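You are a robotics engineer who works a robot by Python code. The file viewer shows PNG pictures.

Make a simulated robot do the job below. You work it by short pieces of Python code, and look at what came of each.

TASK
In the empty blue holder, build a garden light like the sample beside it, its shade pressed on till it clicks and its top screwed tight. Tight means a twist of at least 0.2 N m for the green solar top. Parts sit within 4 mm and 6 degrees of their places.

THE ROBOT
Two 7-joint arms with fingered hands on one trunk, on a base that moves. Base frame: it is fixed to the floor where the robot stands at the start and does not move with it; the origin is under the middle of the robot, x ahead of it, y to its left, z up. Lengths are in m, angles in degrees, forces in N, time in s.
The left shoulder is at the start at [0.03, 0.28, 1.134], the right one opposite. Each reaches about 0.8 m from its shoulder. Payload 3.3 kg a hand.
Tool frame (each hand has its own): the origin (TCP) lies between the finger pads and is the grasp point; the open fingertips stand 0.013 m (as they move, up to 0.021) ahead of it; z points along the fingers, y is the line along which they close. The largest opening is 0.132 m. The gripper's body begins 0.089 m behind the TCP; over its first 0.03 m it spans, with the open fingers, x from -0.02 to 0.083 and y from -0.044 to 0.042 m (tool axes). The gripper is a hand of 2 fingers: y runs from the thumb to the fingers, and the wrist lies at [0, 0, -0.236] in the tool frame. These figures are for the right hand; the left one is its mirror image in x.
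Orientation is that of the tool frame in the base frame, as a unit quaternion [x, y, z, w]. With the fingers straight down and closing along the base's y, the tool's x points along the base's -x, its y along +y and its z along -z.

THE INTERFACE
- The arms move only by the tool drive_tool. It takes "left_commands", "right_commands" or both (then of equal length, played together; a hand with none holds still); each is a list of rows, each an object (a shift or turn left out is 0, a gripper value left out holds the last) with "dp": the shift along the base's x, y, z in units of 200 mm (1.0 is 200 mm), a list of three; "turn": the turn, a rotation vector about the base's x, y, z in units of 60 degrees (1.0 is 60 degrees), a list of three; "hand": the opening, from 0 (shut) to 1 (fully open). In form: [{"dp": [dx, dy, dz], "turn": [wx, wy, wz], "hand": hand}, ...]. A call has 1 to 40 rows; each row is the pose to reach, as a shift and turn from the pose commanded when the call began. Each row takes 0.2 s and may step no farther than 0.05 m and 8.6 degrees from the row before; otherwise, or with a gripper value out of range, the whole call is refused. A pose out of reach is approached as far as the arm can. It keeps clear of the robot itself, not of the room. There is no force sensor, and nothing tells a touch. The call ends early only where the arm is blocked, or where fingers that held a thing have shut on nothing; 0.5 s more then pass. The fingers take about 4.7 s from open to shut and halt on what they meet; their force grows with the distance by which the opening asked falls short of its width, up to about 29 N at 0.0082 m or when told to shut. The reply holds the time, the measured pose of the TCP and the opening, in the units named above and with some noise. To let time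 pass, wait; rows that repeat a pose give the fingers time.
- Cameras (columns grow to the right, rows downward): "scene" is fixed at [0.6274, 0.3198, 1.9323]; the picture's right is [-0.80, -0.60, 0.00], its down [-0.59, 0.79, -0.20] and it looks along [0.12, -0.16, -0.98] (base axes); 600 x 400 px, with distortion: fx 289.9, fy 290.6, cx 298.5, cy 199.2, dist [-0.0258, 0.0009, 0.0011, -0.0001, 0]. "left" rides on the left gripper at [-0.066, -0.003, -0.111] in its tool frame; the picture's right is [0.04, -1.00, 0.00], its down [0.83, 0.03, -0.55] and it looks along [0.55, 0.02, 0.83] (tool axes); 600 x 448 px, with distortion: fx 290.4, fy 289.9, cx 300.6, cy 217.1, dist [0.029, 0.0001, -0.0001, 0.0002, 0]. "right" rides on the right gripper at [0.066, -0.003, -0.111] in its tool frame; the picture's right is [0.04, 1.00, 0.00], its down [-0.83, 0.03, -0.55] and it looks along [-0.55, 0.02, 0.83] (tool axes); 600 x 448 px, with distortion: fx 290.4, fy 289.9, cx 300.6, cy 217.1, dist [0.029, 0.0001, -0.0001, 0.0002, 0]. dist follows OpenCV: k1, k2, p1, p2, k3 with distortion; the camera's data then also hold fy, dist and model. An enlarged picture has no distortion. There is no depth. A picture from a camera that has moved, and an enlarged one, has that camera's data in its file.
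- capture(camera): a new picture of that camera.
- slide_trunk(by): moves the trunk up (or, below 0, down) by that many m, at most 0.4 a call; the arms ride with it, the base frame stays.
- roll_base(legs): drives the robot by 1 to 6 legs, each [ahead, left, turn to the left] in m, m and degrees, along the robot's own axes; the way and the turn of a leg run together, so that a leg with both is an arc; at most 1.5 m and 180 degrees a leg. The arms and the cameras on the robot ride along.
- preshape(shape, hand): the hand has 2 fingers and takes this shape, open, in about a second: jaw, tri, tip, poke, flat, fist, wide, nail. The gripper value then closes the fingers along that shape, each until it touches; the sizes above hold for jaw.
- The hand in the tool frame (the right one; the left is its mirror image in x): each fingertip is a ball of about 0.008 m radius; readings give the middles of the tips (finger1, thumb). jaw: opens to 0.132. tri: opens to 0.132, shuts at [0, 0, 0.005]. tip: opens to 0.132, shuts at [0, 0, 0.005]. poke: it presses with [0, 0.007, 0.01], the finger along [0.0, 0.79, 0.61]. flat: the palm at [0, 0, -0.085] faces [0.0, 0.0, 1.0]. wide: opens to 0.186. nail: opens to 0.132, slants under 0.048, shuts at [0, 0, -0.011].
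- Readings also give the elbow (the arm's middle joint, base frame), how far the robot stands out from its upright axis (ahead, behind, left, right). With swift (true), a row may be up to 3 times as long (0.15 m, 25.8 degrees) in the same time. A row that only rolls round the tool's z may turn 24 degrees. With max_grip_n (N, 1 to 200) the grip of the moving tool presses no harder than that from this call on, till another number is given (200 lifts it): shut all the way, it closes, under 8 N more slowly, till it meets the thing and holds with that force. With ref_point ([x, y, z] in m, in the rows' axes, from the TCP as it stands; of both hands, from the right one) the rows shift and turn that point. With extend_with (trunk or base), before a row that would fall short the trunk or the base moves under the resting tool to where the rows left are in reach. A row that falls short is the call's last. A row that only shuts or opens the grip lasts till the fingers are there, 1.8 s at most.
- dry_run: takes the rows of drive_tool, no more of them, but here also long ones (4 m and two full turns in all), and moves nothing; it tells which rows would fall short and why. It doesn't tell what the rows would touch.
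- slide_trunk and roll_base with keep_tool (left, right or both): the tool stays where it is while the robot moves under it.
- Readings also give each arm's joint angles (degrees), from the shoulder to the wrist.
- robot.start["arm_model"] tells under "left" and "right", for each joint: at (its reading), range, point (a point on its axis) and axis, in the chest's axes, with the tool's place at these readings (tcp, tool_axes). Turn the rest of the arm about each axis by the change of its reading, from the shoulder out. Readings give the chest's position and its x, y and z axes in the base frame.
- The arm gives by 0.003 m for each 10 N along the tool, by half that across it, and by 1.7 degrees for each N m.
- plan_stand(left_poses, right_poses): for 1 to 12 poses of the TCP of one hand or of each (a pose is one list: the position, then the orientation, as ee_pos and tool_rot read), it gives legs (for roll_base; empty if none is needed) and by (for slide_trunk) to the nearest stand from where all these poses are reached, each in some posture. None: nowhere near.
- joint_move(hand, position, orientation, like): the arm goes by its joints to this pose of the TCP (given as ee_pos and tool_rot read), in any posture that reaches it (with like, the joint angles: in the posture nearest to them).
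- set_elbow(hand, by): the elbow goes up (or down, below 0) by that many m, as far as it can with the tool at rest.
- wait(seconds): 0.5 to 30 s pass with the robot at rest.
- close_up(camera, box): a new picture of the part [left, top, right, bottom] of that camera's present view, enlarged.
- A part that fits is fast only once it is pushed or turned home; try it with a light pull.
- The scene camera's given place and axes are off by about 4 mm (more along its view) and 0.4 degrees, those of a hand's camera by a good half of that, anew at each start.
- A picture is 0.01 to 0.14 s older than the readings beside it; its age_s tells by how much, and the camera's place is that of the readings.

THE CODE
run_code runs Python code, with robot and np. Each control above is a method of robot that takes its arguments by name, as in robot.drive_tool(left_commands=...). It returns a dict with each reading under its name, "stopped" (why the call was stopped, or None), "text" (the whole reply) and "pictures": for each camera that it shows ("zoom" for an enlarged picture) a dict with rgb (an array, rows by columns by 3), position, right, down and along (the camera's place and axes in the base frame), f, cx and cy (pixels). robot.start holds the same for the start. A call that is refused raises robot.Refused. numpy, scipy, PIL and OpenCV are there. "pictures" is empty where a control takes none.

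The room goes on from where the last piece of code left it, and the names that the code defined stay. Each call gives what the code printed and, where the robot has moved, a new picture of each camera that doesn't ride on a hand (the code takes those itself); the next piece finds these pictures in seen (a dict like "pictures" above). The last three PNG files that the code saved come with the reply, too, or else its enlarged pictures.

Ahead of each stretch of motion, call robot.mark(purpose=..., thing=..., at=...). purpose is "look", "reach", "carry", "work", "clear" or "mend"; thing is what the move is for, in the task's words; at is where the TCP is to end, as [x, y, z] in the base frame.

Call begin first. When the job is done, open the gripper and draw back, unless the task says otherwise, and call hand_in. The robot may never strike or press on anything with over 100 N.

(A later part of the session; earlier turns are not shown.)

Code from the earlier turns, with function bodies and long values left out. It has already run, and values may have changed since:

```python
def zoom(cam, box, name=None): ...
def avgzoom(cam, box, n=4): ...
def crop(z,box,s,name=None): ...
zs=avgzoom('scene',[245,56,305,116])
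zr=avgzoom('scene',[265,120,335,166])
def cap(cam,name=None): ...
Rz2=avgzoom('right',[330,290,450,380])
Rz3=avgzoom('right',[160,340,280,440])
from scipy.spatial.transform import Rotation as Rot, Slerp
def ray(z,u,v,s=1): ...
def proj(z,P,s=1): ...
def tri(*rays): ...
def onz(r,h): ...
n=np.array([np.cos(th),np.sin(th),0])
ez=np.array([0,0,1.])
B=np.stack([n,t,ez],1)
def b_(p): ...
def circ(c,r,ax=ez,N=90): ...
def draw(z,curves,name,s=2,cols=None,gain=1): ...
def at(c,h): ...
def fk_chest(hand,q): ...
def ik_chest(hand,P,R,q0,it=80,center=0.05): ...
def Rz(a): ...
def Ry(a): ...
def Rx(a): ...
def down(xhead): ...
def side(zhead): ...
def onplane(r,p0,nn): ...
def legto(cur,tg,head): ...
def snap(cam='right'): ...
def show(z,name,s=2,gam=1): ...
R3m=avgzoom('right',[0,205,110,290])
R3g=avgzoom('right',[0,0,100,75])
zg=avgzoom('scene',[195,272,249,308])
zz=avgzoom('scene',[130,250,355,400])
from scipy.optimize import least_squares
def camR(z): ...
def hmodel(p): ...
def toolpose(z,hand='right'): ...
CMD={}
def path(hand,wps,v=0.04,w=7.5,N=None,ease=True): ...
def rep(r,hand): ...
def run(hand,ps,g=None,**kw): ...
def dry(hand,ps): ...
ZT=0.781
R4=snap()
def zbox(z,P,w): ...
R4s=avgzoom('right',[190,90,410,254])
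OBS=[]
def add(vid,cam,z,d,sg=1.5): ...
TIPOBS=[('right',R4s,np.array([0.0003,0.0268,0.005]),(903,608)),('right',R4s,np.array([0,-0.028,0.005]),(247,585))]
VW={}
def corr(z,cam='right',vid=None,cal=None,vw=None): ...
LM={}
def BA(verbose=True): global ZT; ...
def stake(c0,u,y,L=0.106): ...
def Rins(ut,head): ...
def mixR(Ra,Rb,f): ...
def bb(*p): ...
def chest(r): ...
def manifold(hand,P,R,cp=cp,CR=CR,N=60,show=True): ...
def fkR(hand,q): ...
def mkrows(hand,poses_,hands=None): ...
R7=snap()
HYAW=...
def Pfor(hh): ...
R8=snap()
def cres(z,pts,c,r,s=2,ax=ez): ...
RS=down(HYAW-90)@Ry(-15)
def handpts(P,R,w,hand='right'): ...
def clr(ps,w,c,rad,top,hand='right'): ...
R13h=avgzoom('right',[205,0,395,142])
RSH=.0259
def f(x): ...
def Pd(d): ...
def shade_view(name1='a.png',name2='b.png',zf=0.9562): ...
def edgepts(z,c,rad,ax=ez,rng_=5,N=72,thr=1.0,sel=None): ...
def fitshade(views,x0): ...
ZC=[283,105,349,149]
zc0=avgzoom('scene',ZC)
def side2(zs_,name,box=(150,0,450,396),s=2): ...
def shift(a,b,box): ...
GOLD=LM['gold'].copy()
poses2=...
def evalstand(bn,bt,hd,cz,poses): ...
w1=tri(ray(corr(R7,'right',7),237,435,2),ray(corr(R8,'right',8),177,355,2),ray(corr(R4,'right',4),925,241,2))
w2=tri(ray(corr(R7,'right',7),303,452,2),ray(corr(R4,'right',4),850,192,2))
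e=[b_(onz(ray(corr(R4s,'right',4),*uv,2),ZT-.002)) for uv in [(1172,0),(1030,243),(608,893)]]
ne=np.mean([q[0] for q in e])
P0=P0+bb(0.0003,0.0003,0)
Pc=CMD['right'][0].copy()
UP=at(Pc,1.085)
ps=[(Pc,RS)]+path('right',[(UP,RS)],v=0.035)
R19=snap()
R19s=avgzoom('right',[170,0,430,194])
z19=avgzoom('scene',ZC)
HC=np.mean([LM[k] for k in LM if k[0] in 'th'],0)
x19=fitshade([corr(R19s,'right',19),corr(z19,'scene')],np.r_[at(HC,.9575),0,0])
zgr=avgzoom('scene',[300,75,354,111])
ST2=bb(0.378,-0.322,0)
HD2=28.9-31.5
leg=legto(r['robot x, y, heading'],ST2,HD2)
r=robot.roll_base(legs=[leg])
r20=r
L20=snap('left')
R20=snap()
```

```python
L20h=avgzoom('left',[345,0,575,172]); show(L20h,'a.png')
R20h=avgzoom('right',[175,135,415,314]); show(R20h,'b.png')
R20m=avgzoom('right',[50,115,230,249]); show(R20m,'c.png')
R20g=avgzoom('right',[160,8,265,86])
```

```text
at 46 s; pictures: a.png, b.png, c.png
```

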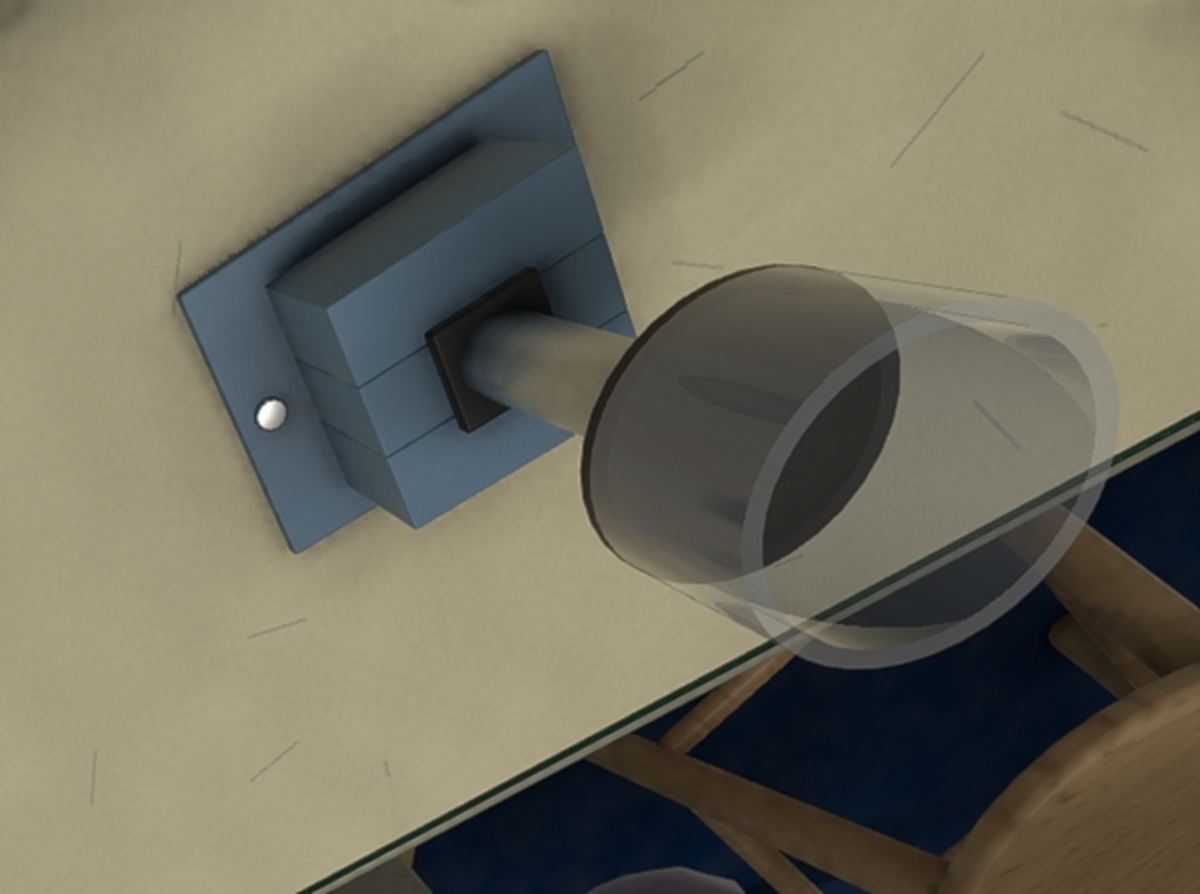

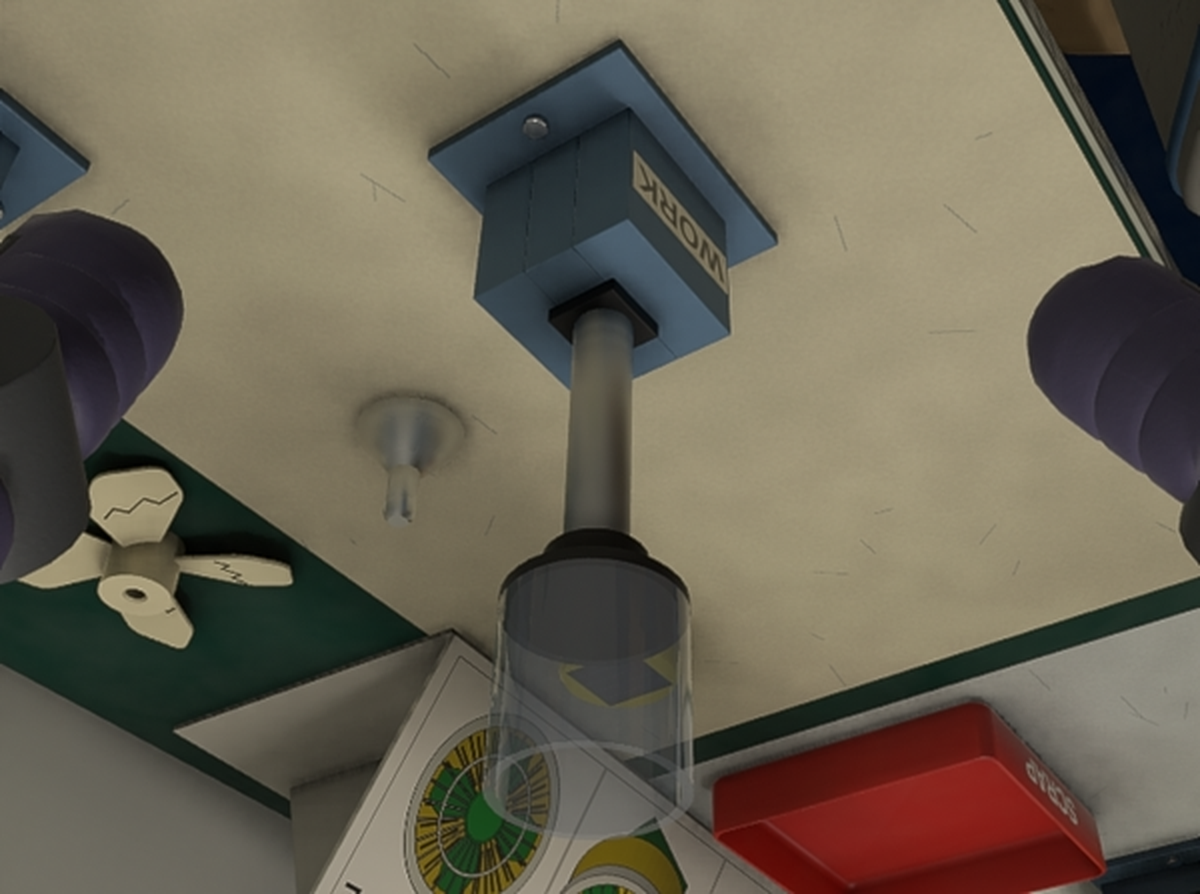

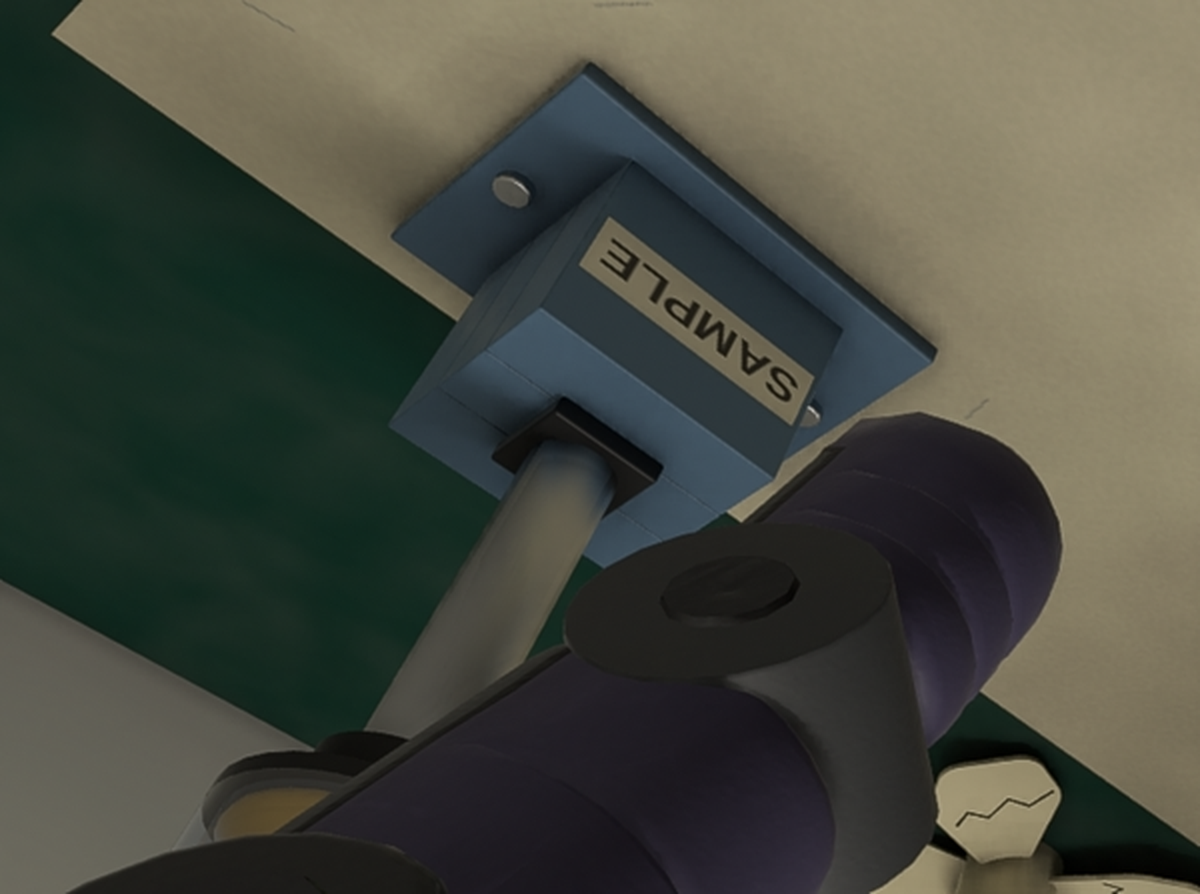

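```python
add('L20','left',L20h,{'tBL':(328,309),'tBR':(576,147),'tFL':(416,529),'bolt':(273,414),'sG2':(181,241),'sG1':(174,315),'sH1':(306,619),'sH2':(247,638),'sI1':(299,741),'sI2':(250,782),'sJ1':(705,51),'sJ2':(638,101),'sK1':(985,52),'sK2':(890,168)},1.5)
add(19,'right',R19s,{'sH1':(821,303),'sH2':(795,365),'sI1':(930,369),'sI2':(929,433)},1.5)
add(13,'right',R13h,{'sH1':(938,571),'sH2':(897,661),'sI1':(1105,667),'sI2':(1102,758)},2)
add('s','scene',zr,{'sH1':(1054,592),'sH2':(1031,654),'sJ1':(597,122),'sJ2':(606,192)})
add(20,'right',R20h,{'tBR':(473,298),'tFR':(629,218),'tFL':(731,334),'sH1':(835,216),'sH2':(847,251),'sI1':(944,204),'sI2':(977,233),'sJ1':(361,173),'sJ2':(406,202),'refl':(398,521)},1.5)
add(20,'right',R20m,{'mFR':(540,307),'mBR':(387,425),'mFL':(775,478)},1.5)
add('s','scene',zs,{'mFR':(723,430),'mBR':(540,408),'mFL':(700,598)},1.5)
add('s','scene',zgr,{'gBR':(518,282),'gFR':(706,305),'gFL':(685,475),'gBL':(494,451)})
add(3,'right',R3g,{'gBR':(272,194),'gBL':(687,268)},2)
add(0,'right',Rz3,{'gFR':(297,590),'gFL':(441,553),'gBL':(545,629),'gBR':(403,663)},1.5)
add(20,'right',R20,{'gFR':(416,52),'gFL':(463,113),'gBL':(421,152),'gBR':(372,95)},1.5)
BA(); HC=np.mean([LM[k] for k in LM if k[0] in 'th'],0)
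x20=fitshade([corr(R19s,'right',19),corr(z19,'scene'),corr(L20h,'left','L20')],x19)
sc=(LM['mBR']+LM['mFL'])/2; print('sample holder',sc,HC)
def f(x): return np.r_[cres(corr(R3m,'right',3),[(339,270),(410,178),(530,163),(660,192),(790,275)],x,RSH),cres(corr(R20m,'right',20),[(202,812),(230,779),(290,768),(350,776)],x,RSH),cres(corr(zs,'scene'),[(590,361),(530,344),(655,337)],x,RSH),(x[:2]-sc[:2])*2]*1e3
s=least_squares(f,at(sc,.957)); print('sample floor',s.x,(s.x-sc)*1e3,s.fun.round(1))
print('sample top',tri(ray(corr(zs,'scene'),568,129.5,2),(sc,ez))[0]-sc)
GR=np.mean([LM[k] for k in ('gBR','gFR','gFL','gBL')],0); print('green',GR,GR[2]-ZT); GOLD=LM['gold'].copy(); print(GOLD)
cp,CR=chest(r20)
CMD['left']=[(toolpose(L20,'left')[0]+r20['left_ee_pos'])/2,down(180-2.25)]
CMD['right']=[(toolpose(R20)[0]+r20['right_ee_pos'])/2,Rz(-36.9)@RS]
for h_,z in (('left',L20),('right',R20)): print(Rot.from_matrix(toolpose(z,h_)[1]@CMD[h_][1].T).as_rotvec(degrees=True),Rot.from_matrix(Rot.from_quat(r20[h_+'_tool_rot']).as_matrix()@CMD[h_][1].T).as_rotvec(degrees=True))
RL=down(HYAW-90)
PRG=at(GOLD,0.885)
R0l=CMD['left'][1]
ps=path('left',[(bb(0.87,-0.1,1.09),mixR(R0l,RL,.5)),(bb(0.96,0.115,0.98),mixR(R0l,RL,.95)),(PRG,RL)],v=0.045)
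RLP=down(HYAW-110)
dry('left',ps+[(at(GOLD,.828),RL),(at(GOLD,.92),RL),(bb(.9,0,1.03),RL),(bb(.8,-.3,1.09),RLP),(at(HC,1.07),RLP),(at(HC,1.015),RLP)])
```

```text
cost 796.2226940277955 533 ZT 0.7809866408833925 +- 0.0006999658131284616
right [ 1.6 -0.9 -0.4] [ 0.05  0.13 -0.13] sd [0.3 0.4 0.9] [0.06 0.07 0.09]
left [ 3.7  7.  -0.2] [ 0.27  0.2  -1.13] sd [2.1 2.4 1.7] [0.22 0.2  0.32]
scene [ 0.5 -1.2  1.8] [0.3  0.12 0.27] sd [2.5 2.  2.1] [0.1  0.12 0.09]
0 [ 0.2  0.9 -0. ] [0.03 0.06 0.03]
10 [-0.7  0.4 -0.3] [0.02 0.01 0.01]
13 [-0.5  0.2 -0.2] [0.01 0.01 0.01]
14 [ 0.2  0.4 -0.2] [ 0.02 -0.01 -0.  ]
15 [-0.1 -0.1 -0.8] [-0.02  0.01  0.  ]
19 [0.1 0.1 0.7] [0.06 0.   0.  ]
2 [-1.4 -0.1  0. ] [-0.02  0.03  0.06]
20 [ 0.5  0.5 -0.4] [-0.    0.02 -0.04]
3 [ 0.5 -1.4  1.1] [-0.03 -0.01 -0.08]
4 [ 0.8 -0.4 -0.4] [-0.02 -0.03 -0.01]
5 [-0.1  0.3  0.3] [ 0.01  0.   -0.  ]
7 [ 0.6 -0.9  0.4] [-0.   -0.03  0.02]
8 [-0.   0.1 -0.2] [-0.03 -0.01 -0.02]
L20 [-0.4 -0.3  0.2] [ 0.01 -0.02  0.04]
[('s', 'sJ1', array([ 8.8, -1.2])), ('s', 'sJ2', array([ 8., -1.])), ('L20', 'tBR', array([2.1, 4.9])), ('L20', 'sG2', array([6.4, 2. ])), ('L20', 'sG1', array([4.2, 0.4])), ('L20', 'sJ1', array([-171.8, -107.1])), ('L20', 'sJ2', array([-172.1,  -88.7])), ('tip', 'right', array([-0.8, -2.1])), ('tip', 'right', array([ 3.9, -1.3]))]
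floor [ 0.8661 -0.1155  0.9575] rel holder mm [ -0.18  -0.2  115.02] tilt [ 0.27 -0.06] mad 0.18 278
sample holder [ 1.1    -0.1687  0.8417] [ 0.8661 -0.1152  0.8424]
sample floor [ 1.1    -0.1685  0.9562] [  0.0458   0.2091 114.471 ] [-0.1 -0.4 -0.5  0.1 -0.3 -0.1 -0.3  0.1  0.2 -0.2  0.4  0.4  0.1  0.4]
sample top [0.0002 0.0002 0.1812]
green [ 0.946  -0.3237  0.8019] 0.020937366939859592
[0.7936 0.5917 0.8285]
[0.1978 0.1206 0.1169] [ 0.0022  0.1145 -0.0415]
[-0.1852  0.1092 -0.1265] [-0.0849  0.1484 -0.0182]
25 rows: left hand would fall short: row 10, 11, 12, 13, 14, 15, 16, 17, 18, 19, 20, 22, 23, 24 (row 10: joint 3, 5 at its end (1 is at the shoulder); short by 0.036 m and 7.0 degrees; another posture of the arm reaches the last pose; with extend_with the robot looks for a place from which the rows are in reach)
left fingertips at the last pose, as now bent (base frame): [[0.792, -0.127, 1.011], [0.939, -0.104, 1.011]]
at 46 s; pictures: scene
```

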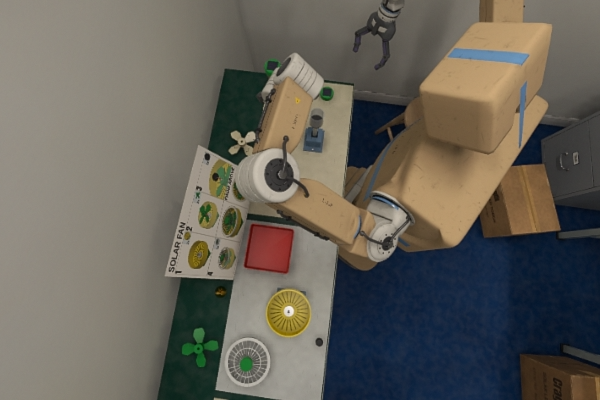

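```python
OBS[:]=[o for o in OBS if not (o[0]=='L20' and o[3] in ('sJ1','sJ2'))]
def qBA():
    import io,contextlib
    b=io.StringIO()
    with contextlib.redirect_stdout(b): BA()
    L=b.getvalue().splitlines(); print('\n'.join(L[:4]+L[-3:]))
qBA(); HC=np.mean([LM[k] for k in LM if k[0] in 'th'],0); GOLD=LM['gold'].copy()
x20=fitshade([corr(R19s,'right',19),corr(z19,'scene'),corr(L20h,'left','L20')],x19)
fan=tri(ray(corr(R19,'right',19),573,642,2),ray(corr(zz,'scene'),843,328,2)); print('fan rim',b_(fan[0]),fan[1],np.linalg.norm(onz(ray(corr(zz,'scene'),727,328,2),fan[0][2])-fan[0]))
for nt in [(0.8,-0.3),(0.82,-0.2),(0.85,-0.1),(0.89,0.0),(0.93,0.08),(0.98,0.135)]:
    out=[]
    for z_ in (0.83,0.89,0.93,0.97,1.01,1.05,1.1):
        q,err,m,el=ik_chest('left',CR.T@(bb(*nt,z_)-cp),CR.T@RL,[110,40,-110,90,-60,18,0],it=60)
        out.append(int(m) if err<.002 else -1)
    print(nt,out,q.round())
for z_ in (0.828,0.89): print(z_); S_=manifold('left',at(GOLD,z_),RL,cp,CR,40)
```

```text
cost 45.677691237294674 529 ZT 0.7810212305858912 +- 0.0006943591317783173
right [ 1.6 -0.9 -0.5] [ 0.02  0.12 -0.2 ] sd [0.3 0.4 0.9] [0.06 0.06 0.09]
left [1.8 1.  2.4] [-0.01  0.23 -0.08] sd [1.7 1.6 1.5] [0.18 0.18 0.19]
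scene [ 2.9 -0.6  1. ] [0.33 0.01 0.22] sd [2.5 2.  2.1] [0.1  0.12 0.09]
8 [-0.   0.3 -0.2] [-0.03 -0.01 -0.02]
L20 [-0.1 -0.2 -0. ] [-0.01  0.    0.01]
[('tip', 'right', array([-1.2, -1.6])), ('tip', 'right', array([ 4.2, -1.6]))]
floor [ 0.8663 -0.1155  0.9575] rel holder mm [ -0.1   -0.31 114.75] tilt [0.   0.02] mad 0.17 346
fan rim [0.7134 0.1636 0.8612] [0.0002, 0.0002] 0.07810025152871543
(0.8, -0.3) [16, 15, 15, 14, 14, 13, 12] [ 133.   30. -117.  114.  -72.   31.   21.]
(0.82, -0.2) [16, 12, 11, 9, 8, 6, 4] [ 139.   49. -122.  123.  -79.   29.    9.]
(0.85, -0.1) [17, 9, 5, 0, -1, -1, -1] [ 157.   61. -143.  119.  -84.   28.  -14.]
(0.89, 0.0) [20, 9, 1, -1, -1, -1, -1] [ 170.   69. -147.  102.  -84.   23.  -43.]
(0.93, 0.08) [21, 10, 1, -1, -1, -1, -1] [ 170.   68. -147.   74.  -84.   18.  -70.]
(0.98, 0.135) [21, 13, 6, 0, -1, -1, -1] [ 135.   53. -147.   28.  -84.   44. -103.]
0.828
[0.74 0.02 1.09] [ 27.  40.  52.  44. -23. -91. 172.] 0
[ 0.77 -0.    1.11] [ 38.  38.  42.  36.  41. -86. 116.] 29
[0.74 0.04 1.11] [  28.   45.   50.   36.  -40.  -86. -172.] 0
[0.76 0.06 1.14] [  33.   52.   37.   22.  -52.  -75. -157.] 15
[0.79 0.   1.16] [ 52.  43.  48.  15.  54. -68. 100.] 13
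[0.77 0.06 1.17] [  39.   56.   24.   13.  -55.  -66. -154.] 11
[0.8  0.02 1.18] [  67.   56. -123.   16.  -54.   43.  -80.] 14
[0.77 0.06 1.18] [  44.   57.   17.    8.  -54.  -62. -154.] 6
[0.8  0.02 1.18] [  68.   56. -123.   17.  -54.   42.  -80.] 15
[0.8  0.02 1.19] [ 59.  48.  51.   2.  52. -58. 101.] 0
[0.78 0.05 1.19] [  49.   58.   10.    2.  -52.  -58. -156.] 0
[0.8  0.03 1.19] [  70.   59. -124.   23.  -52.   40.  -77.] 21
[0.79 0.05 1.22] [  80.   62. -142.   37.  -38.   40.  -61.] 5
0.89
[0.76 0.01 1.1 ] [  33.   41.   33.   50.   44. -104.  118.] 11
[0.77 0.01 1.11] [  36.   42.   30.   46.   53. -102.  110.] 13
[0.75 0.03 1.11] [  33.   43.   59.   48.  -49. -103. -168.] 4
[ 0.79 -0.    1.14] [ 46.  43.  29.  32.  68. -94.  94.] 16
[0.77 0.07 1.19] [  44.   60.   26.   18.  -74.  -74. -137.] 10
[0.81 0.01 1.22] [ 68.  48.  49.   7.  74. -58.  81.] 5
[0.79 0.05 1.23] [ 81.  55. 127.  19.  74.  26.  42.] 10
[0.79 0.06 1.23] [  63.   63.  -12.    2.  -72.  -52. -137.] 0
[0.8  0.03 1.23] [  79.   61. -110.   18.  -74.   26.  -97.] 10
[0.81 0.02 1.23] [ 71.  50.  52.   2.  72. -52.  82.] 0
[0.8  0.04 1.23] [ 84.  53. 126.  25.  72.  26.  38.] 12
[0.79 0.06 1.24] [  87.   66. -123.   34.  -67.   28.  -85.] 17
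[0.79 0.06 1.26] [  94.   67. -136.   41.  -60.   32.  -77.] 11
[0.79 0.06 1.27] [ 100.   67. -147.   45.  -53.   35.  -71.] 0
at 46 s; pictures: none, as the robot has not moved
```

```python
SHL=cp+CR@np.array([0.0154,0.28,0]); SHR=cp+CR@np.array([0.0154,-0.28,0])
def lean(P,R,a,S=SHL):
    d=np.array(P)-S; d[2]=0; d/=np.linalg.norm(d)
    return (np.array(P),Rot.from_rotvec(np.cross(-ez,d)*np.radians(a)).as_matrix()@R)
PRG=at(GOLD,0.875)
wp=[lean(bb(0.84,-0.18,1.06),mixR(R0l,RL,.35),16),lean(bb(0.91,0.03,0.965),mixR(R0l,RL,.75),14),lean(bb(0.965,0.122,0.905),RL,4),(PRG,RL)]
ps=path('left',wp,v=0.045)
back=[(at(GOLD,.828),RL),(at(GOLD,.875),RL),lean(bb(.95,.11,.93),RL,7),lean(bb(.89,0,.99),RL,15),lean(bb(.82,-.2,1.05),RL,12),(bb(.74,-.43,1.075),RLP),(at(HC,1.07),RLP),(at(HC,1.015),RLP)]
d=dry('left',ps+back)
def posterclr(ps,w):
    out=[]; nn=np.array([-(0.9947-0.7863),0,1.1133-0.9383]); nn/=np.linalg.norm(nn)
    for P,R in ps:
        q,rr=handpts(P,R,w,'left'); q=q@B; d=np.hypot(np.maximum((q-[.9383,0,.7863])@nn,0),np.maximum(q[:,1]-.0836,0))-rr; out.append(int(d.min()*1e3))
    return out
print(posterclr(ps+back[:4],.03),posterclr(ps[:9],.11))
```

```text
27 rows: left hand would fall short: row 10, 11, 12, 13, 14, 15, 16, 17, 18, 25, 26, 27 (row 10: joint 3, 5 at its end (1 is at the shoulder); short by 0.006 m and 1.0 degrees; another posture of the arm reaches the last pose; with extend_with the robot looks for a place from which the rows are in reach)
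left fingertips at the last pose, as now bent (base frame): [[0.792, -0.127, 1.011], [0.939, -0.104, 1.011]]
[315, 302, 288, 274, 260, 244, 226, 207, 188, 169, 150, 130, 110, 90, 72, 54, 42, 39, 40, 40, 40, 58, 139] [301, 291, 280, 269, 258, 244, 222, 200, 178]
at 46 s; pictures: scene
```

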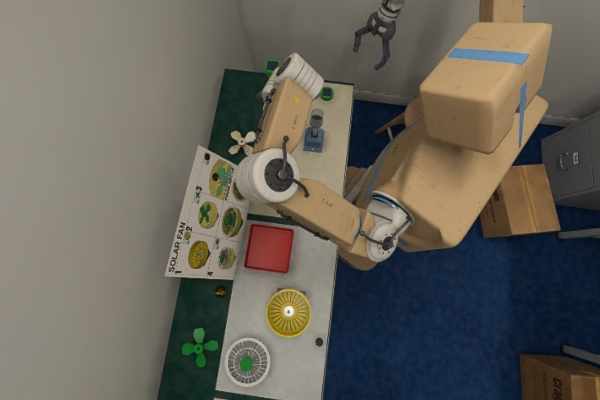

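```python
def fkw(hand,q):
    p,R,_,_=fk_chest(hand,q); U,_,V=np.linalg.svd(CR@R); return cp+CR@p,U@V
def ikw(hand,P,R,q0,**k): return ik_chest(hand,CR.T@(np.array(P)-cp),CR.T@R,q0,**k)
q=np.array(r20['left_joint angles'])
for P,R in ps:
    q,err,m,el=ikw('left',P,R,q,it=20,center=0); print(b_(P),q.round(),round(err,4))
qa=np.array(r20['left_joint angles']); qb=ikw('left',PRG,RL,[85,65,-124,33,-62,30,-80],center=0)[0]; print(qb)
for f_ in np.linspace(0,1,9):
    P,R=fkw('left',qa+(qb-qa)*f_); print(f_,b_(P),b_(R[:,2]))
```

```text
[ 0.789  -0.3493  1.1345] [ 128.   23. -104.  103.  -83.   32.  -98.] 0.0
[ 0.7976 -0.3194  1.1215] [ 127.   30. -103.  113.  -83.   27.  -88.] 0.0
[ 0.8065 -0.2893  1.1083] [ 127.   37. -103.  121.  -83.   23.  -80.] 0.0
[ 0.8156 -0.2589  1.095 ] [ 127.   44. -104.  128.  -83.   18.  -73.] 0.0
[ 0.825  -0.2281  1.0814] [ 127.   51. -106.  134.  -84.   13.  -67.] 0.0
[ 0.8346 -0.1971  1.0676] [ 128.   57. -110.  138.  -84.    8.  -63.] 0.0003
[ 0.8445 -0.1656  1.0536] [ 131.   63. -116.  140.  -84.    3.  -61.] 0.0009
[ 0.8542 -0.132   1.0393] [ 134.   69. -123.  139.  -84.    0.  -61.] 0.0024
[ 0.8639 -0.0974  1.0246] [ 140.   75. -132.  136.  -84.   -3.  -62.] 0.006
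[ 0.874  -0.0627  1.0097] [ 147.   81. -142.  132.  -84.   -6.  -65.] 0.0154
[ 0.8848 -0.0294  0.9949] [ 154.   88. -147.  126.  -84.   -9.  -67.] 0.0441
[0.8965 0.0016 0.9801] [ 145.   93. -138.  119.  -84.  -13.  -70.] 0.0552
[0.9094 0.0288 0.9657] [ 136.   94. -133.  112.  -84.  -15.  -72.] 0.0298
[0.9226 0.0526 0.9529] [ 134.   93. -135.  102.  -84.  -13.  -74.] 0.0
[0.9353 0.0745 0.9417] [ 133.   91. -137.   92.  -79.   -8.  -75.] 0.0
[0.9478 0.0951 0.9291] [ 129.   86. -141.   81.  -73.   -1.  -74.] 0.0
[0.9605 0.1152 0.9122] [ 121.   80. -145.   69.  -65.   10.  -71.] 0.0
[0.9738 0.1304 0.8883] [ 105.   71. -147.   54.  -54.   27.  -69.] 0.0
[0.9804 0.1352 0.875 ] [  96.   66. -147.   44.  -49.   36.  -68.] 0.0
[  84.1899   65.3104 -124.8545   33.7751  -62.181    31.0374  -81.6644]
0.0 [ 0.7803 -0.3641  1.1436] [ 0.0036 -0.0016 -1.    ]
0.125 [ 0.819  -0.3639  1.1222] [-0.1009 -0.0912 -0.9907]
0.25 [ 0.8644 -0.349   1.0932] [-0.1604 -0.1761 -0.9712]
0.375 [ 0.9116 -0.3159  1.0561] [-0.1768 -0.2436 -0.9536]
0.5 [ 0.9545 -0.2626  1.0126] [-0.158  -0.2816 -0.9464]
0.625 [ 0.9872 -0.1883  0.9664] [-0.1165 -0.2801 -0.9529]
0.75 [ 1.0045 -0.0945  0.9235] [-0.067  -0.2327 -0.9702]
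0.875 [1.0027 0.0152 0.8906] [-0.0242 -0.138  -0.9901]
1.0 [0.9804 0.1352 0.875 ] [ 0. -0. -1.]
at 46 s; pictures: none, as the robot has not moved
```

```python
wp=[lean(bb(0.85,-0.2,1.03),mixR(R0l,RL,.35),-13),lean(bb(0.92,0.01,0.935),mixR(R0l,RL,.75),-11),lean(bb(0.967,0.12,0.893),RL,-2),(PRG,RL)]
ps=path('left',wp,v=0.045)
q=np.array(r20['left_joint angles'])
for P,R in ps[::2]:
    q,err,m,el=ikw('left',P,R,q,it=20,center=0); print(b_(P),q.round(),round(err,4))
back=[(at(GOLD,.828),RL),(at(GOLD,.875),RL),lean(bb(.94,.11,.915),RL,-4),lean(bb(.89,0,.95),RL,-12),lean(bb(.84,-.2,1.02),RL,-10),(bb(.76,-.42,1.07),RLP),(at(HC,1.07),RLP),(at(HC,1.015),RLP)]
d=dry('left',ps+back)
print(posterclr(ps+back[:4],.03),posterclr(ps[:12],.11))
```

```text
[ 0.7904 -0.3516  1.1305] [ 127.   21. -105.   99.  -84.   34. -101.] 0.0
[ 0.8119 -0.2993  1.0918] [ 123.   30. -109.  102.  -84.   32.  -94.] 0.0
[ 0.8334 -0.2442  1.0558] [ 120.   38. -115.  102.  -84.   30.  -90.] 0.0
[ 0.8549 -0.1864  1.0226] [ 117.   46. -120.   98.  -84.   28.  -89.] 0.0
[ 0.8759 -0.1225  0.9914] [ 116.   57. -124.   95.  -83.   23.  -87.] 0.0
[ 0.8966 -0.0565  0.9625] [ 114.   65. -128.   86.  -82.   20.  -88.] 0.0
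[0.918  0.0048 0.9371] [ 111.   69. -131.   73.  -78.   22.  -89.] 0.0
[0.9382 0.0571 0.9194] [ 108.   71. -133.   63.  -74.   22.  -85.] 0.0
[0.9598 0.1064 0.9008] [ 101.   71. -133.   52.  -67.   25.  -79.] 0.0
[0.9804 0.1352 0.875 ] [  89.   66. -134.   39.  -57.   33.  -76.] 0.0
27 rows: every row is in reach
left fingertips at the last pose, as now bent (base frame): [[0.792, -0.127, 1.011], [0.939, -0.104, 1.011]]
[312, 293, 275, 256, 232, 209, 189, 173, 156, 136, 117, 99, 82, 66, 53, 40, 30, 35, 40, 40, 40, 54, 105] [298, 283, 269, 255, 232, 209, 186, 161, 138, 115, 93, 72]
at 46 s; pictures: scene
```

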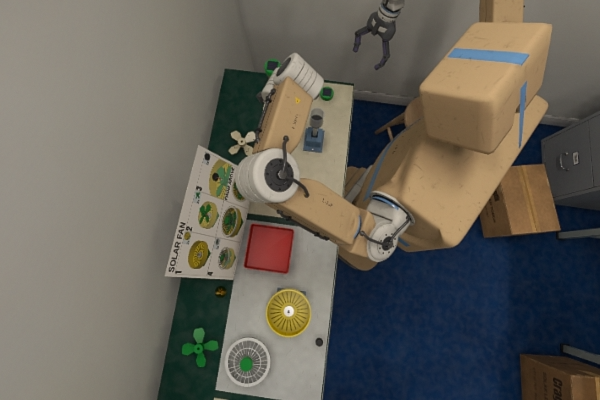

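```python
wp[2]=lean(bb(0.957,0.12,0.895),RL,-2)
ps=path('left',wp,v=0.045); d=dry('left',ps); print(posterclr(ps,.045))
if 'every row is in reach' in d['text']:
    robot.mark(purpose="reach",thing="the gold reflector, like the sample's",at=at(GOLD,.827).tolist())
    r=run('left',ps,0.22)
    L21=snap('left'); show(L21,'a.png'); print(toolpose(L21,'left')[0])
    L21s=avgzoom('left',[210,105,390,239]); show(L21s,'b.png'); print(proj(corr(L21s,'left'),GOLD,2))
    z21=avgzoom('scene',[170,260,260,320]); show(z21,'c.png')
```

```text
19 rows: every row is in reach
left fingertips at the last pose, as now bent (base frame): [[0.727, 0.556, 0.871], [0.858, 0.629, 0.871]]
[309, 291, 274, 255, 231, 207, 188, 171, 150, 129, 110, 91, 74, 61, 50, 39, 32, 36, 40]
t 51.5 stopped None pos [0.7908, 0.5923, 0.8765] err mm [-2.2  0.1  1.5] rot err [-0.2   0.12 -0.03] w 0.028 tips [[0.0001, 0.0223, 0.0049], [0.0004, -0.0228, 0.0045]] q [89.0, 68.0, -129.2, 40.0, -60.5, 29.7, -78.8] elbow [0.6573, 0.4364, 1.2483] chest [0.4917, -0.0974, 1.2688]
[0.79   0.5917 0.8769]
[[605.4905 360.2182]]
at 52 s; pictures: scene, a.png, b.png, c.png
```

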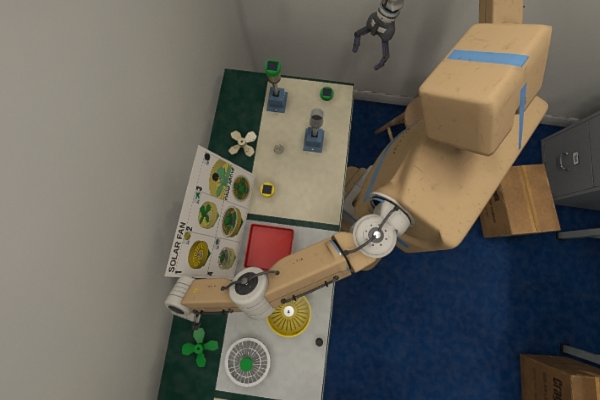

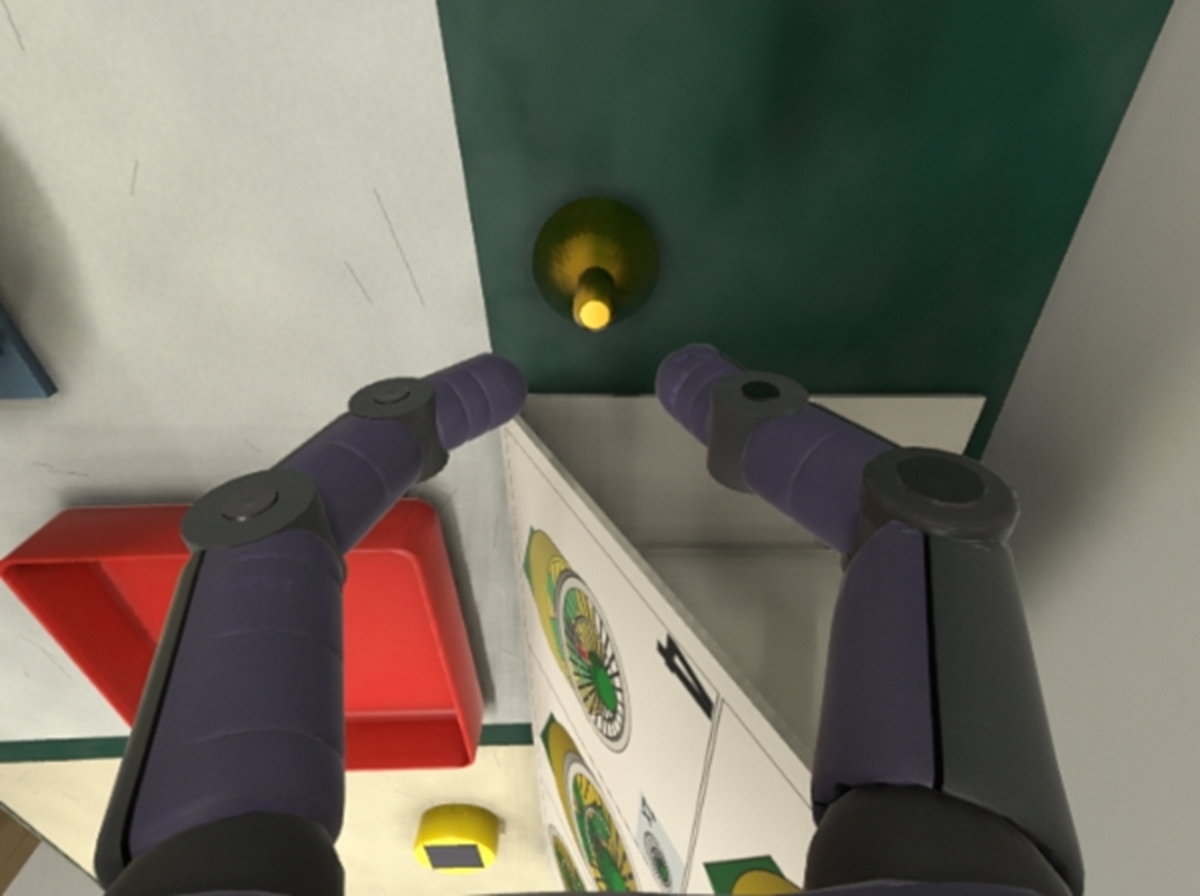

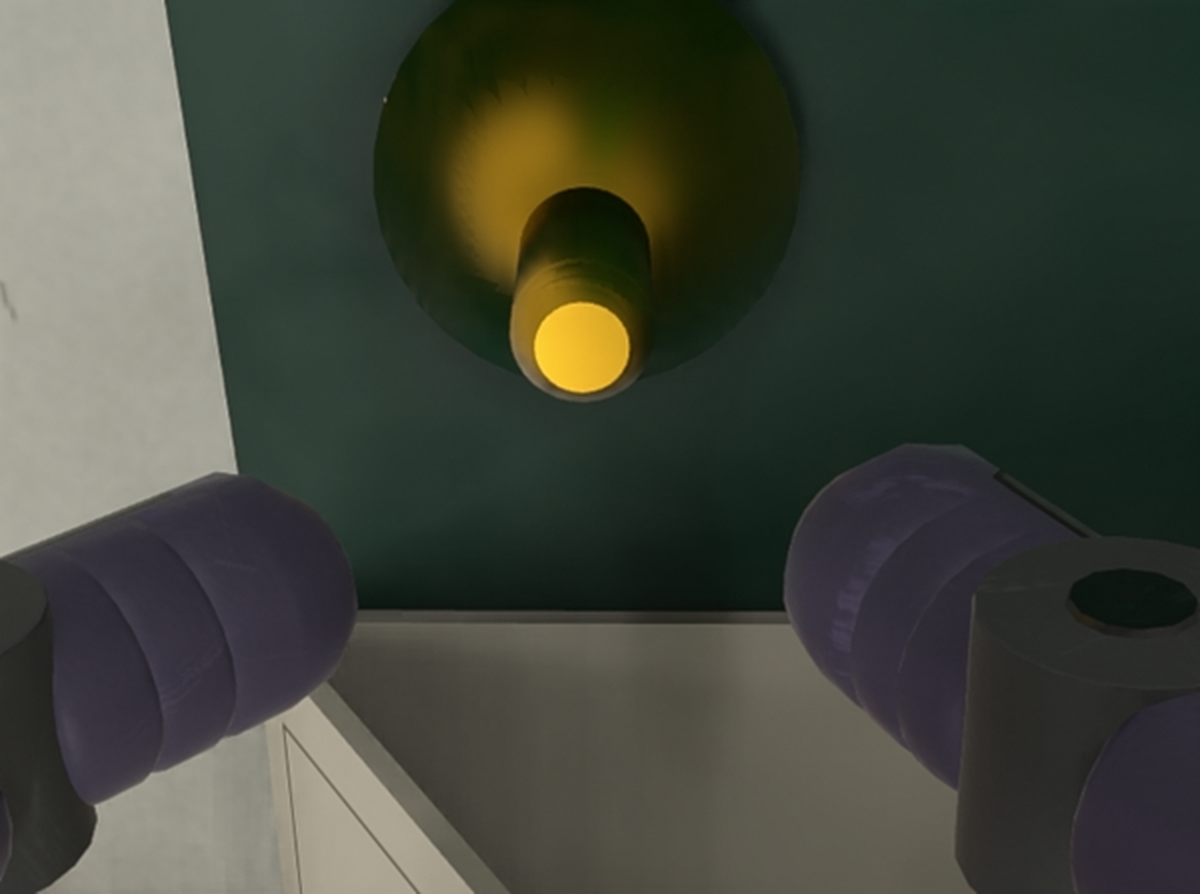

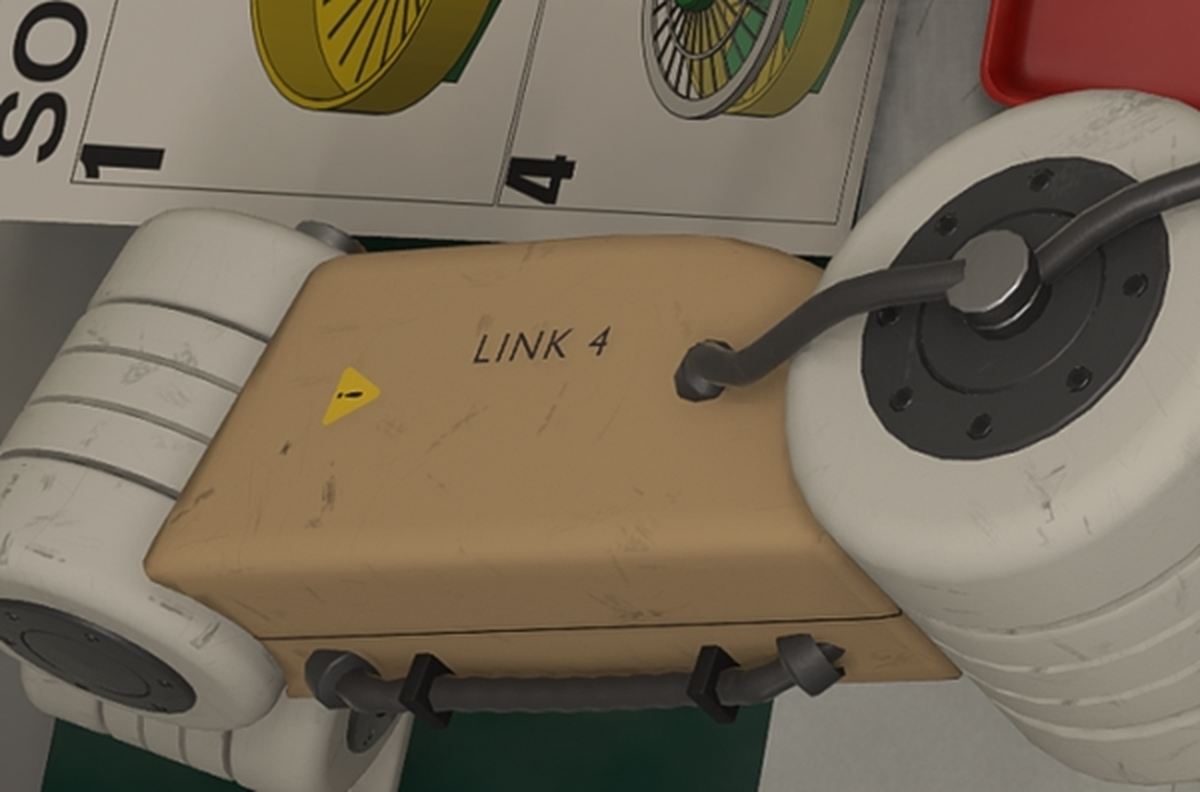

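```python
add('L21','left',L21s,{'gold':(582,347)},1.5)
add('L21','left',L21,{'sM1':(424,306),'sM2':(374,188),'sN1':(372,303),'sN2':(345,260)},1.5)
add('s','scene',zg,{'sM1':(946,404),'sM2':(951,654),'sN1':(1052,428),'sN2':(1068,527)},2)
TIPOBS+=[('left',L21s,np.array([0.0001,0.0221,0.005]),(241,597)),('left',L21s,np.array([0.0001,-0.0227,0.005]),(900,571))]
qBA(); HC=np.mean([LM[k] for k in LM if k[0] in 'th'],0); GOLD=LM['gold'].copy(); print(GOLD,GOLD[2]-ZT)
A=corr(L21s,'left','L21')
print('base r',cres(A,[(373,172),(800,165),(480,358),(720,336)],at(GOLD,ZT+.002),0),'stem r',cres(A,[(509,330),(654,325)],GOLD-[0,0,.003],0),'stem far edge',[cres(A,[(581,402)],GOLD-[0,0,h_],0) for h_ in (.001,.002,.003,.004)])
P21=toolpose(L21,'left')[0]+VW['L21'][:3]; off=CMD['left'][0]-P21; print(off)
GG=GOLD-[0,0,0.0065]-RL@np.array([0,0,.005])+off; print(GG)
r=run('left',path('left',[(GG,RL)],v=0.022),0.18)
L22=snap('left'); L22s=avgzoom('left',[210,125,390,259]); print(toolpose(L22,'left')[0])
draw(corr(L22s,'left'),[circ(GOLD,.004),circ(GOLD-[0,0,.0065],.006),circ(at(GOLD,ZT+.002),.022)],'a.png')
```

```text
cost 48.54908408602692 561 ZT 0.7809901321111467 +- 0.0005796936114322105
right [ 1.5 -1.  -0.2] [ 0.01  0.17 -0.26] sd [0.3 0.4 0.8] [0.06 0.06 0.07]
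left [1.5 2.  2.9] [ 0.03  0.32 -0.2 ] sd [0.5 0.7 1. ] [0.15 0.14 0.15]
scene [ 3.4 -0.2  1.5] [ 0.33 -0.    0.13] sd [2.5 1.9 1.6] [0.09 0.12 0.07]
L20 [ 0.1 -0.1 -0.1] [ 0.   -0.02  0.01]
L21 [ 0.8  0.1 -0.2] [-0.   -0.03  0.03]
[('tip', 'right', array([-0.8, -1.2])), ('tip', 'right', array([ 3.3, -1.9])), ('tip', 'left', array([-5.5,  0.3])), ('tip', 'left', array([2.1, 4.1]))]
[0.7918 0.5918 0.8288] 0.04783575402106366
base r [0.0224 0.0225 0.0231 0.0226] stem r [0.0064 0.0063] stem far edge [array([0.0055]), array([0.006]), array([0.0064]), array([0.0068])]
[ 0.0022  0.0004 -0.0017]
[0.794  0.5922 0.8256]
t 52.8 stopped None pos [0.7932, 0.5918, 0.8264] err mm [-0.8 -0.4  0.8] rot err [-0.3   0.17 -0.03] w 0.0231 tips [[0.0004, 0.0206, 0.0045], [-0.0007, -0.0204, 0.0052]] q [74.6, 62.3, -128.1, 32.0, -49.1, 37.0, -72.5] elbow [0.673, 0.422, 1.2122] chest [0.4919, -0.0974, 1.2688]
[0.7925 0.5914 0.8282]
at 53 s; pictures: scene, a.png
```

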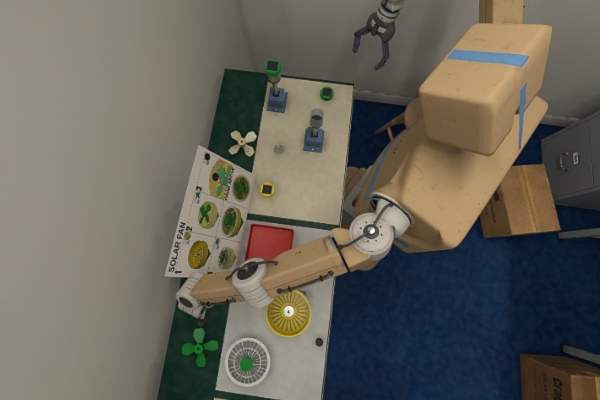

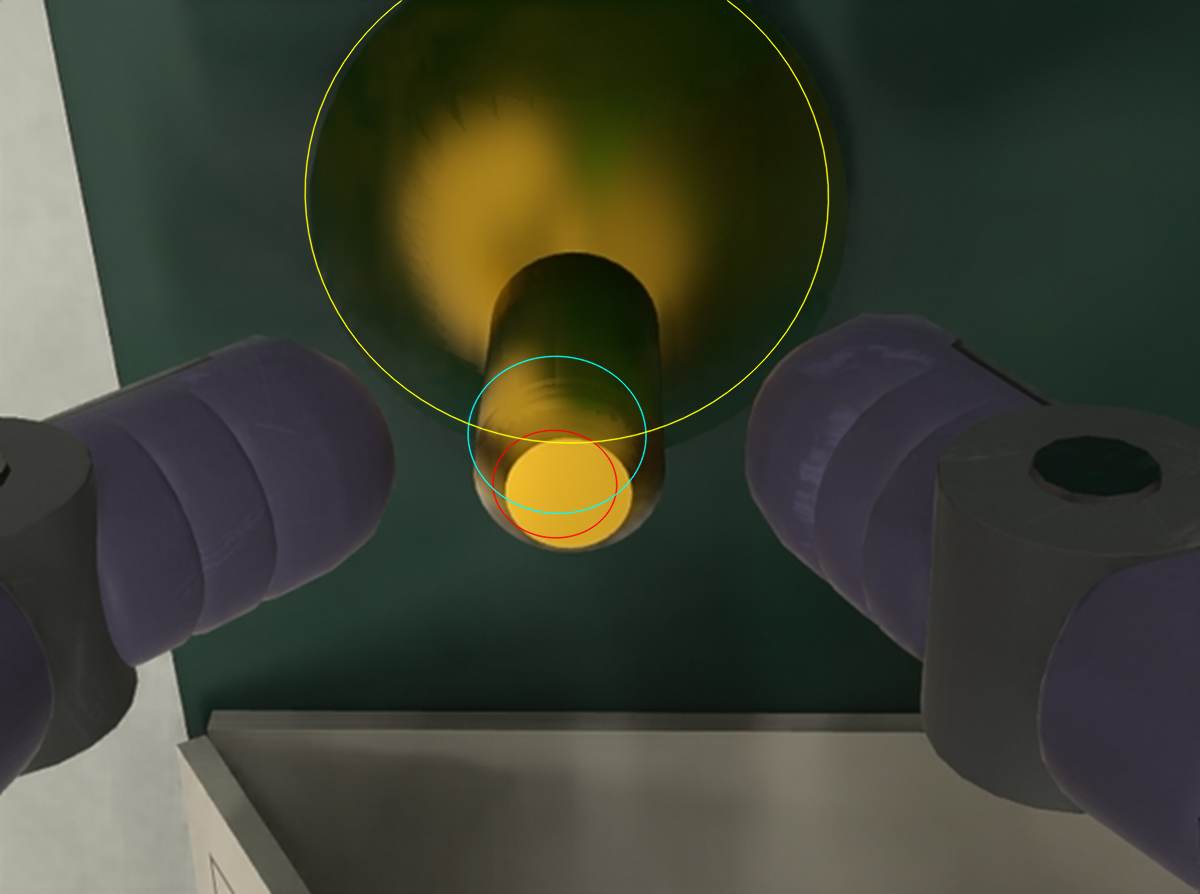

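```python
add('L22','left',L22s,{'gold':(569,493)},1.5)
r=run('left',[tuple(CMD['left'])],0.0,max_grip_n=12)
L23s=avgzoom('left',[210,105,390,239]); show(L23s,'a.png',gam=.7)
RIM=x20[:3]+[0,0,.0513]; print(RIM)
PH=RIM+[0,0,0.012]+np.array([0,0,0.0463])
RLP=down(HYAW-90)
wp=[(GG+[0,0,.04],RL),lean(bb(.94,.115,.905),RL,-4),lean(bb(.885,0,.95),RL,-11),lean(bb(.835,-.2,1.03),RL,-10),(bb(.76,-.41,1.085),RLP),(PH,RLP)]
ps=path('left',wp,v=0.045); dry('left',ps+[(PH-[0,0,.05],RLP)]); print(posterclr(ps,.012))
print([b_(P+R@[0,0,.0463]).round(3).tolist() for P,R in ps])
```

```text
t 54.0 stopped None pos [0.7931, 0.5921, 0.826] err mm [-0.9 -0.1  0.4] rot err [-0.2   0.12 -0.03] w 0.0085 tips [[-0.0003, 0.0101, 0.0052], [-0.0002, -0.0116, 0.0041]] q [74.5, 62.3, -128.1, 31.9, -49.0, 36.9, -72.5] elbow [0.672, 0.4184, 1.2091] chest [0.4919, -0.0974, 1.2688]
[ 0.8663 -0.1155  1.0088]
21 rows: left hand would fall short: row 20 (row 20: the arm would meet the robot's body; short by 0.007 m and 0.0 degrees; another posture of the arm reaches the last pose; with extend_with the robot looks for a place from which the rows are in reach)
left fingertips at the last pose, as now bent (base frame): [[0.856, -0.121, 1.013], [0.876, -0.11, 1.014]]
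[40, 44, 59, 77, 97, 116, 137, 155, 172, 188, 205, 225, 245, 264, 282, 299, 313, 325, 333, 336]
[[0.981, 0.135, 0.803], [0.964, 0.13, 0.84], [0.933, 0.107, 0.863], [0.913, 0.071, 0.88], [0.894, 0.033, 0.892], [0.875, -0.006, 0.906], [0.862, -0.043, 0.922], [0.853, -0.081, 0.939], [0.845, -0.12, 0.955], [0.838, -0.159, 0.971], [0.827, -0.198, 0.985], [0.817, -0.238, 0.998], [0.806, -0.278, 1.011], [0.794, -0.318, 1.024], [0.781, -0.359, 1.033], [0.765, -0.399, 1.038], [0.746, -0.438, 1.037], [0.726, -0.477, 1.032], [0.71, -0.507, 1.025], [0.703, -0.52, 1.021]]
at 54 s; pictures: scene, a.png
```

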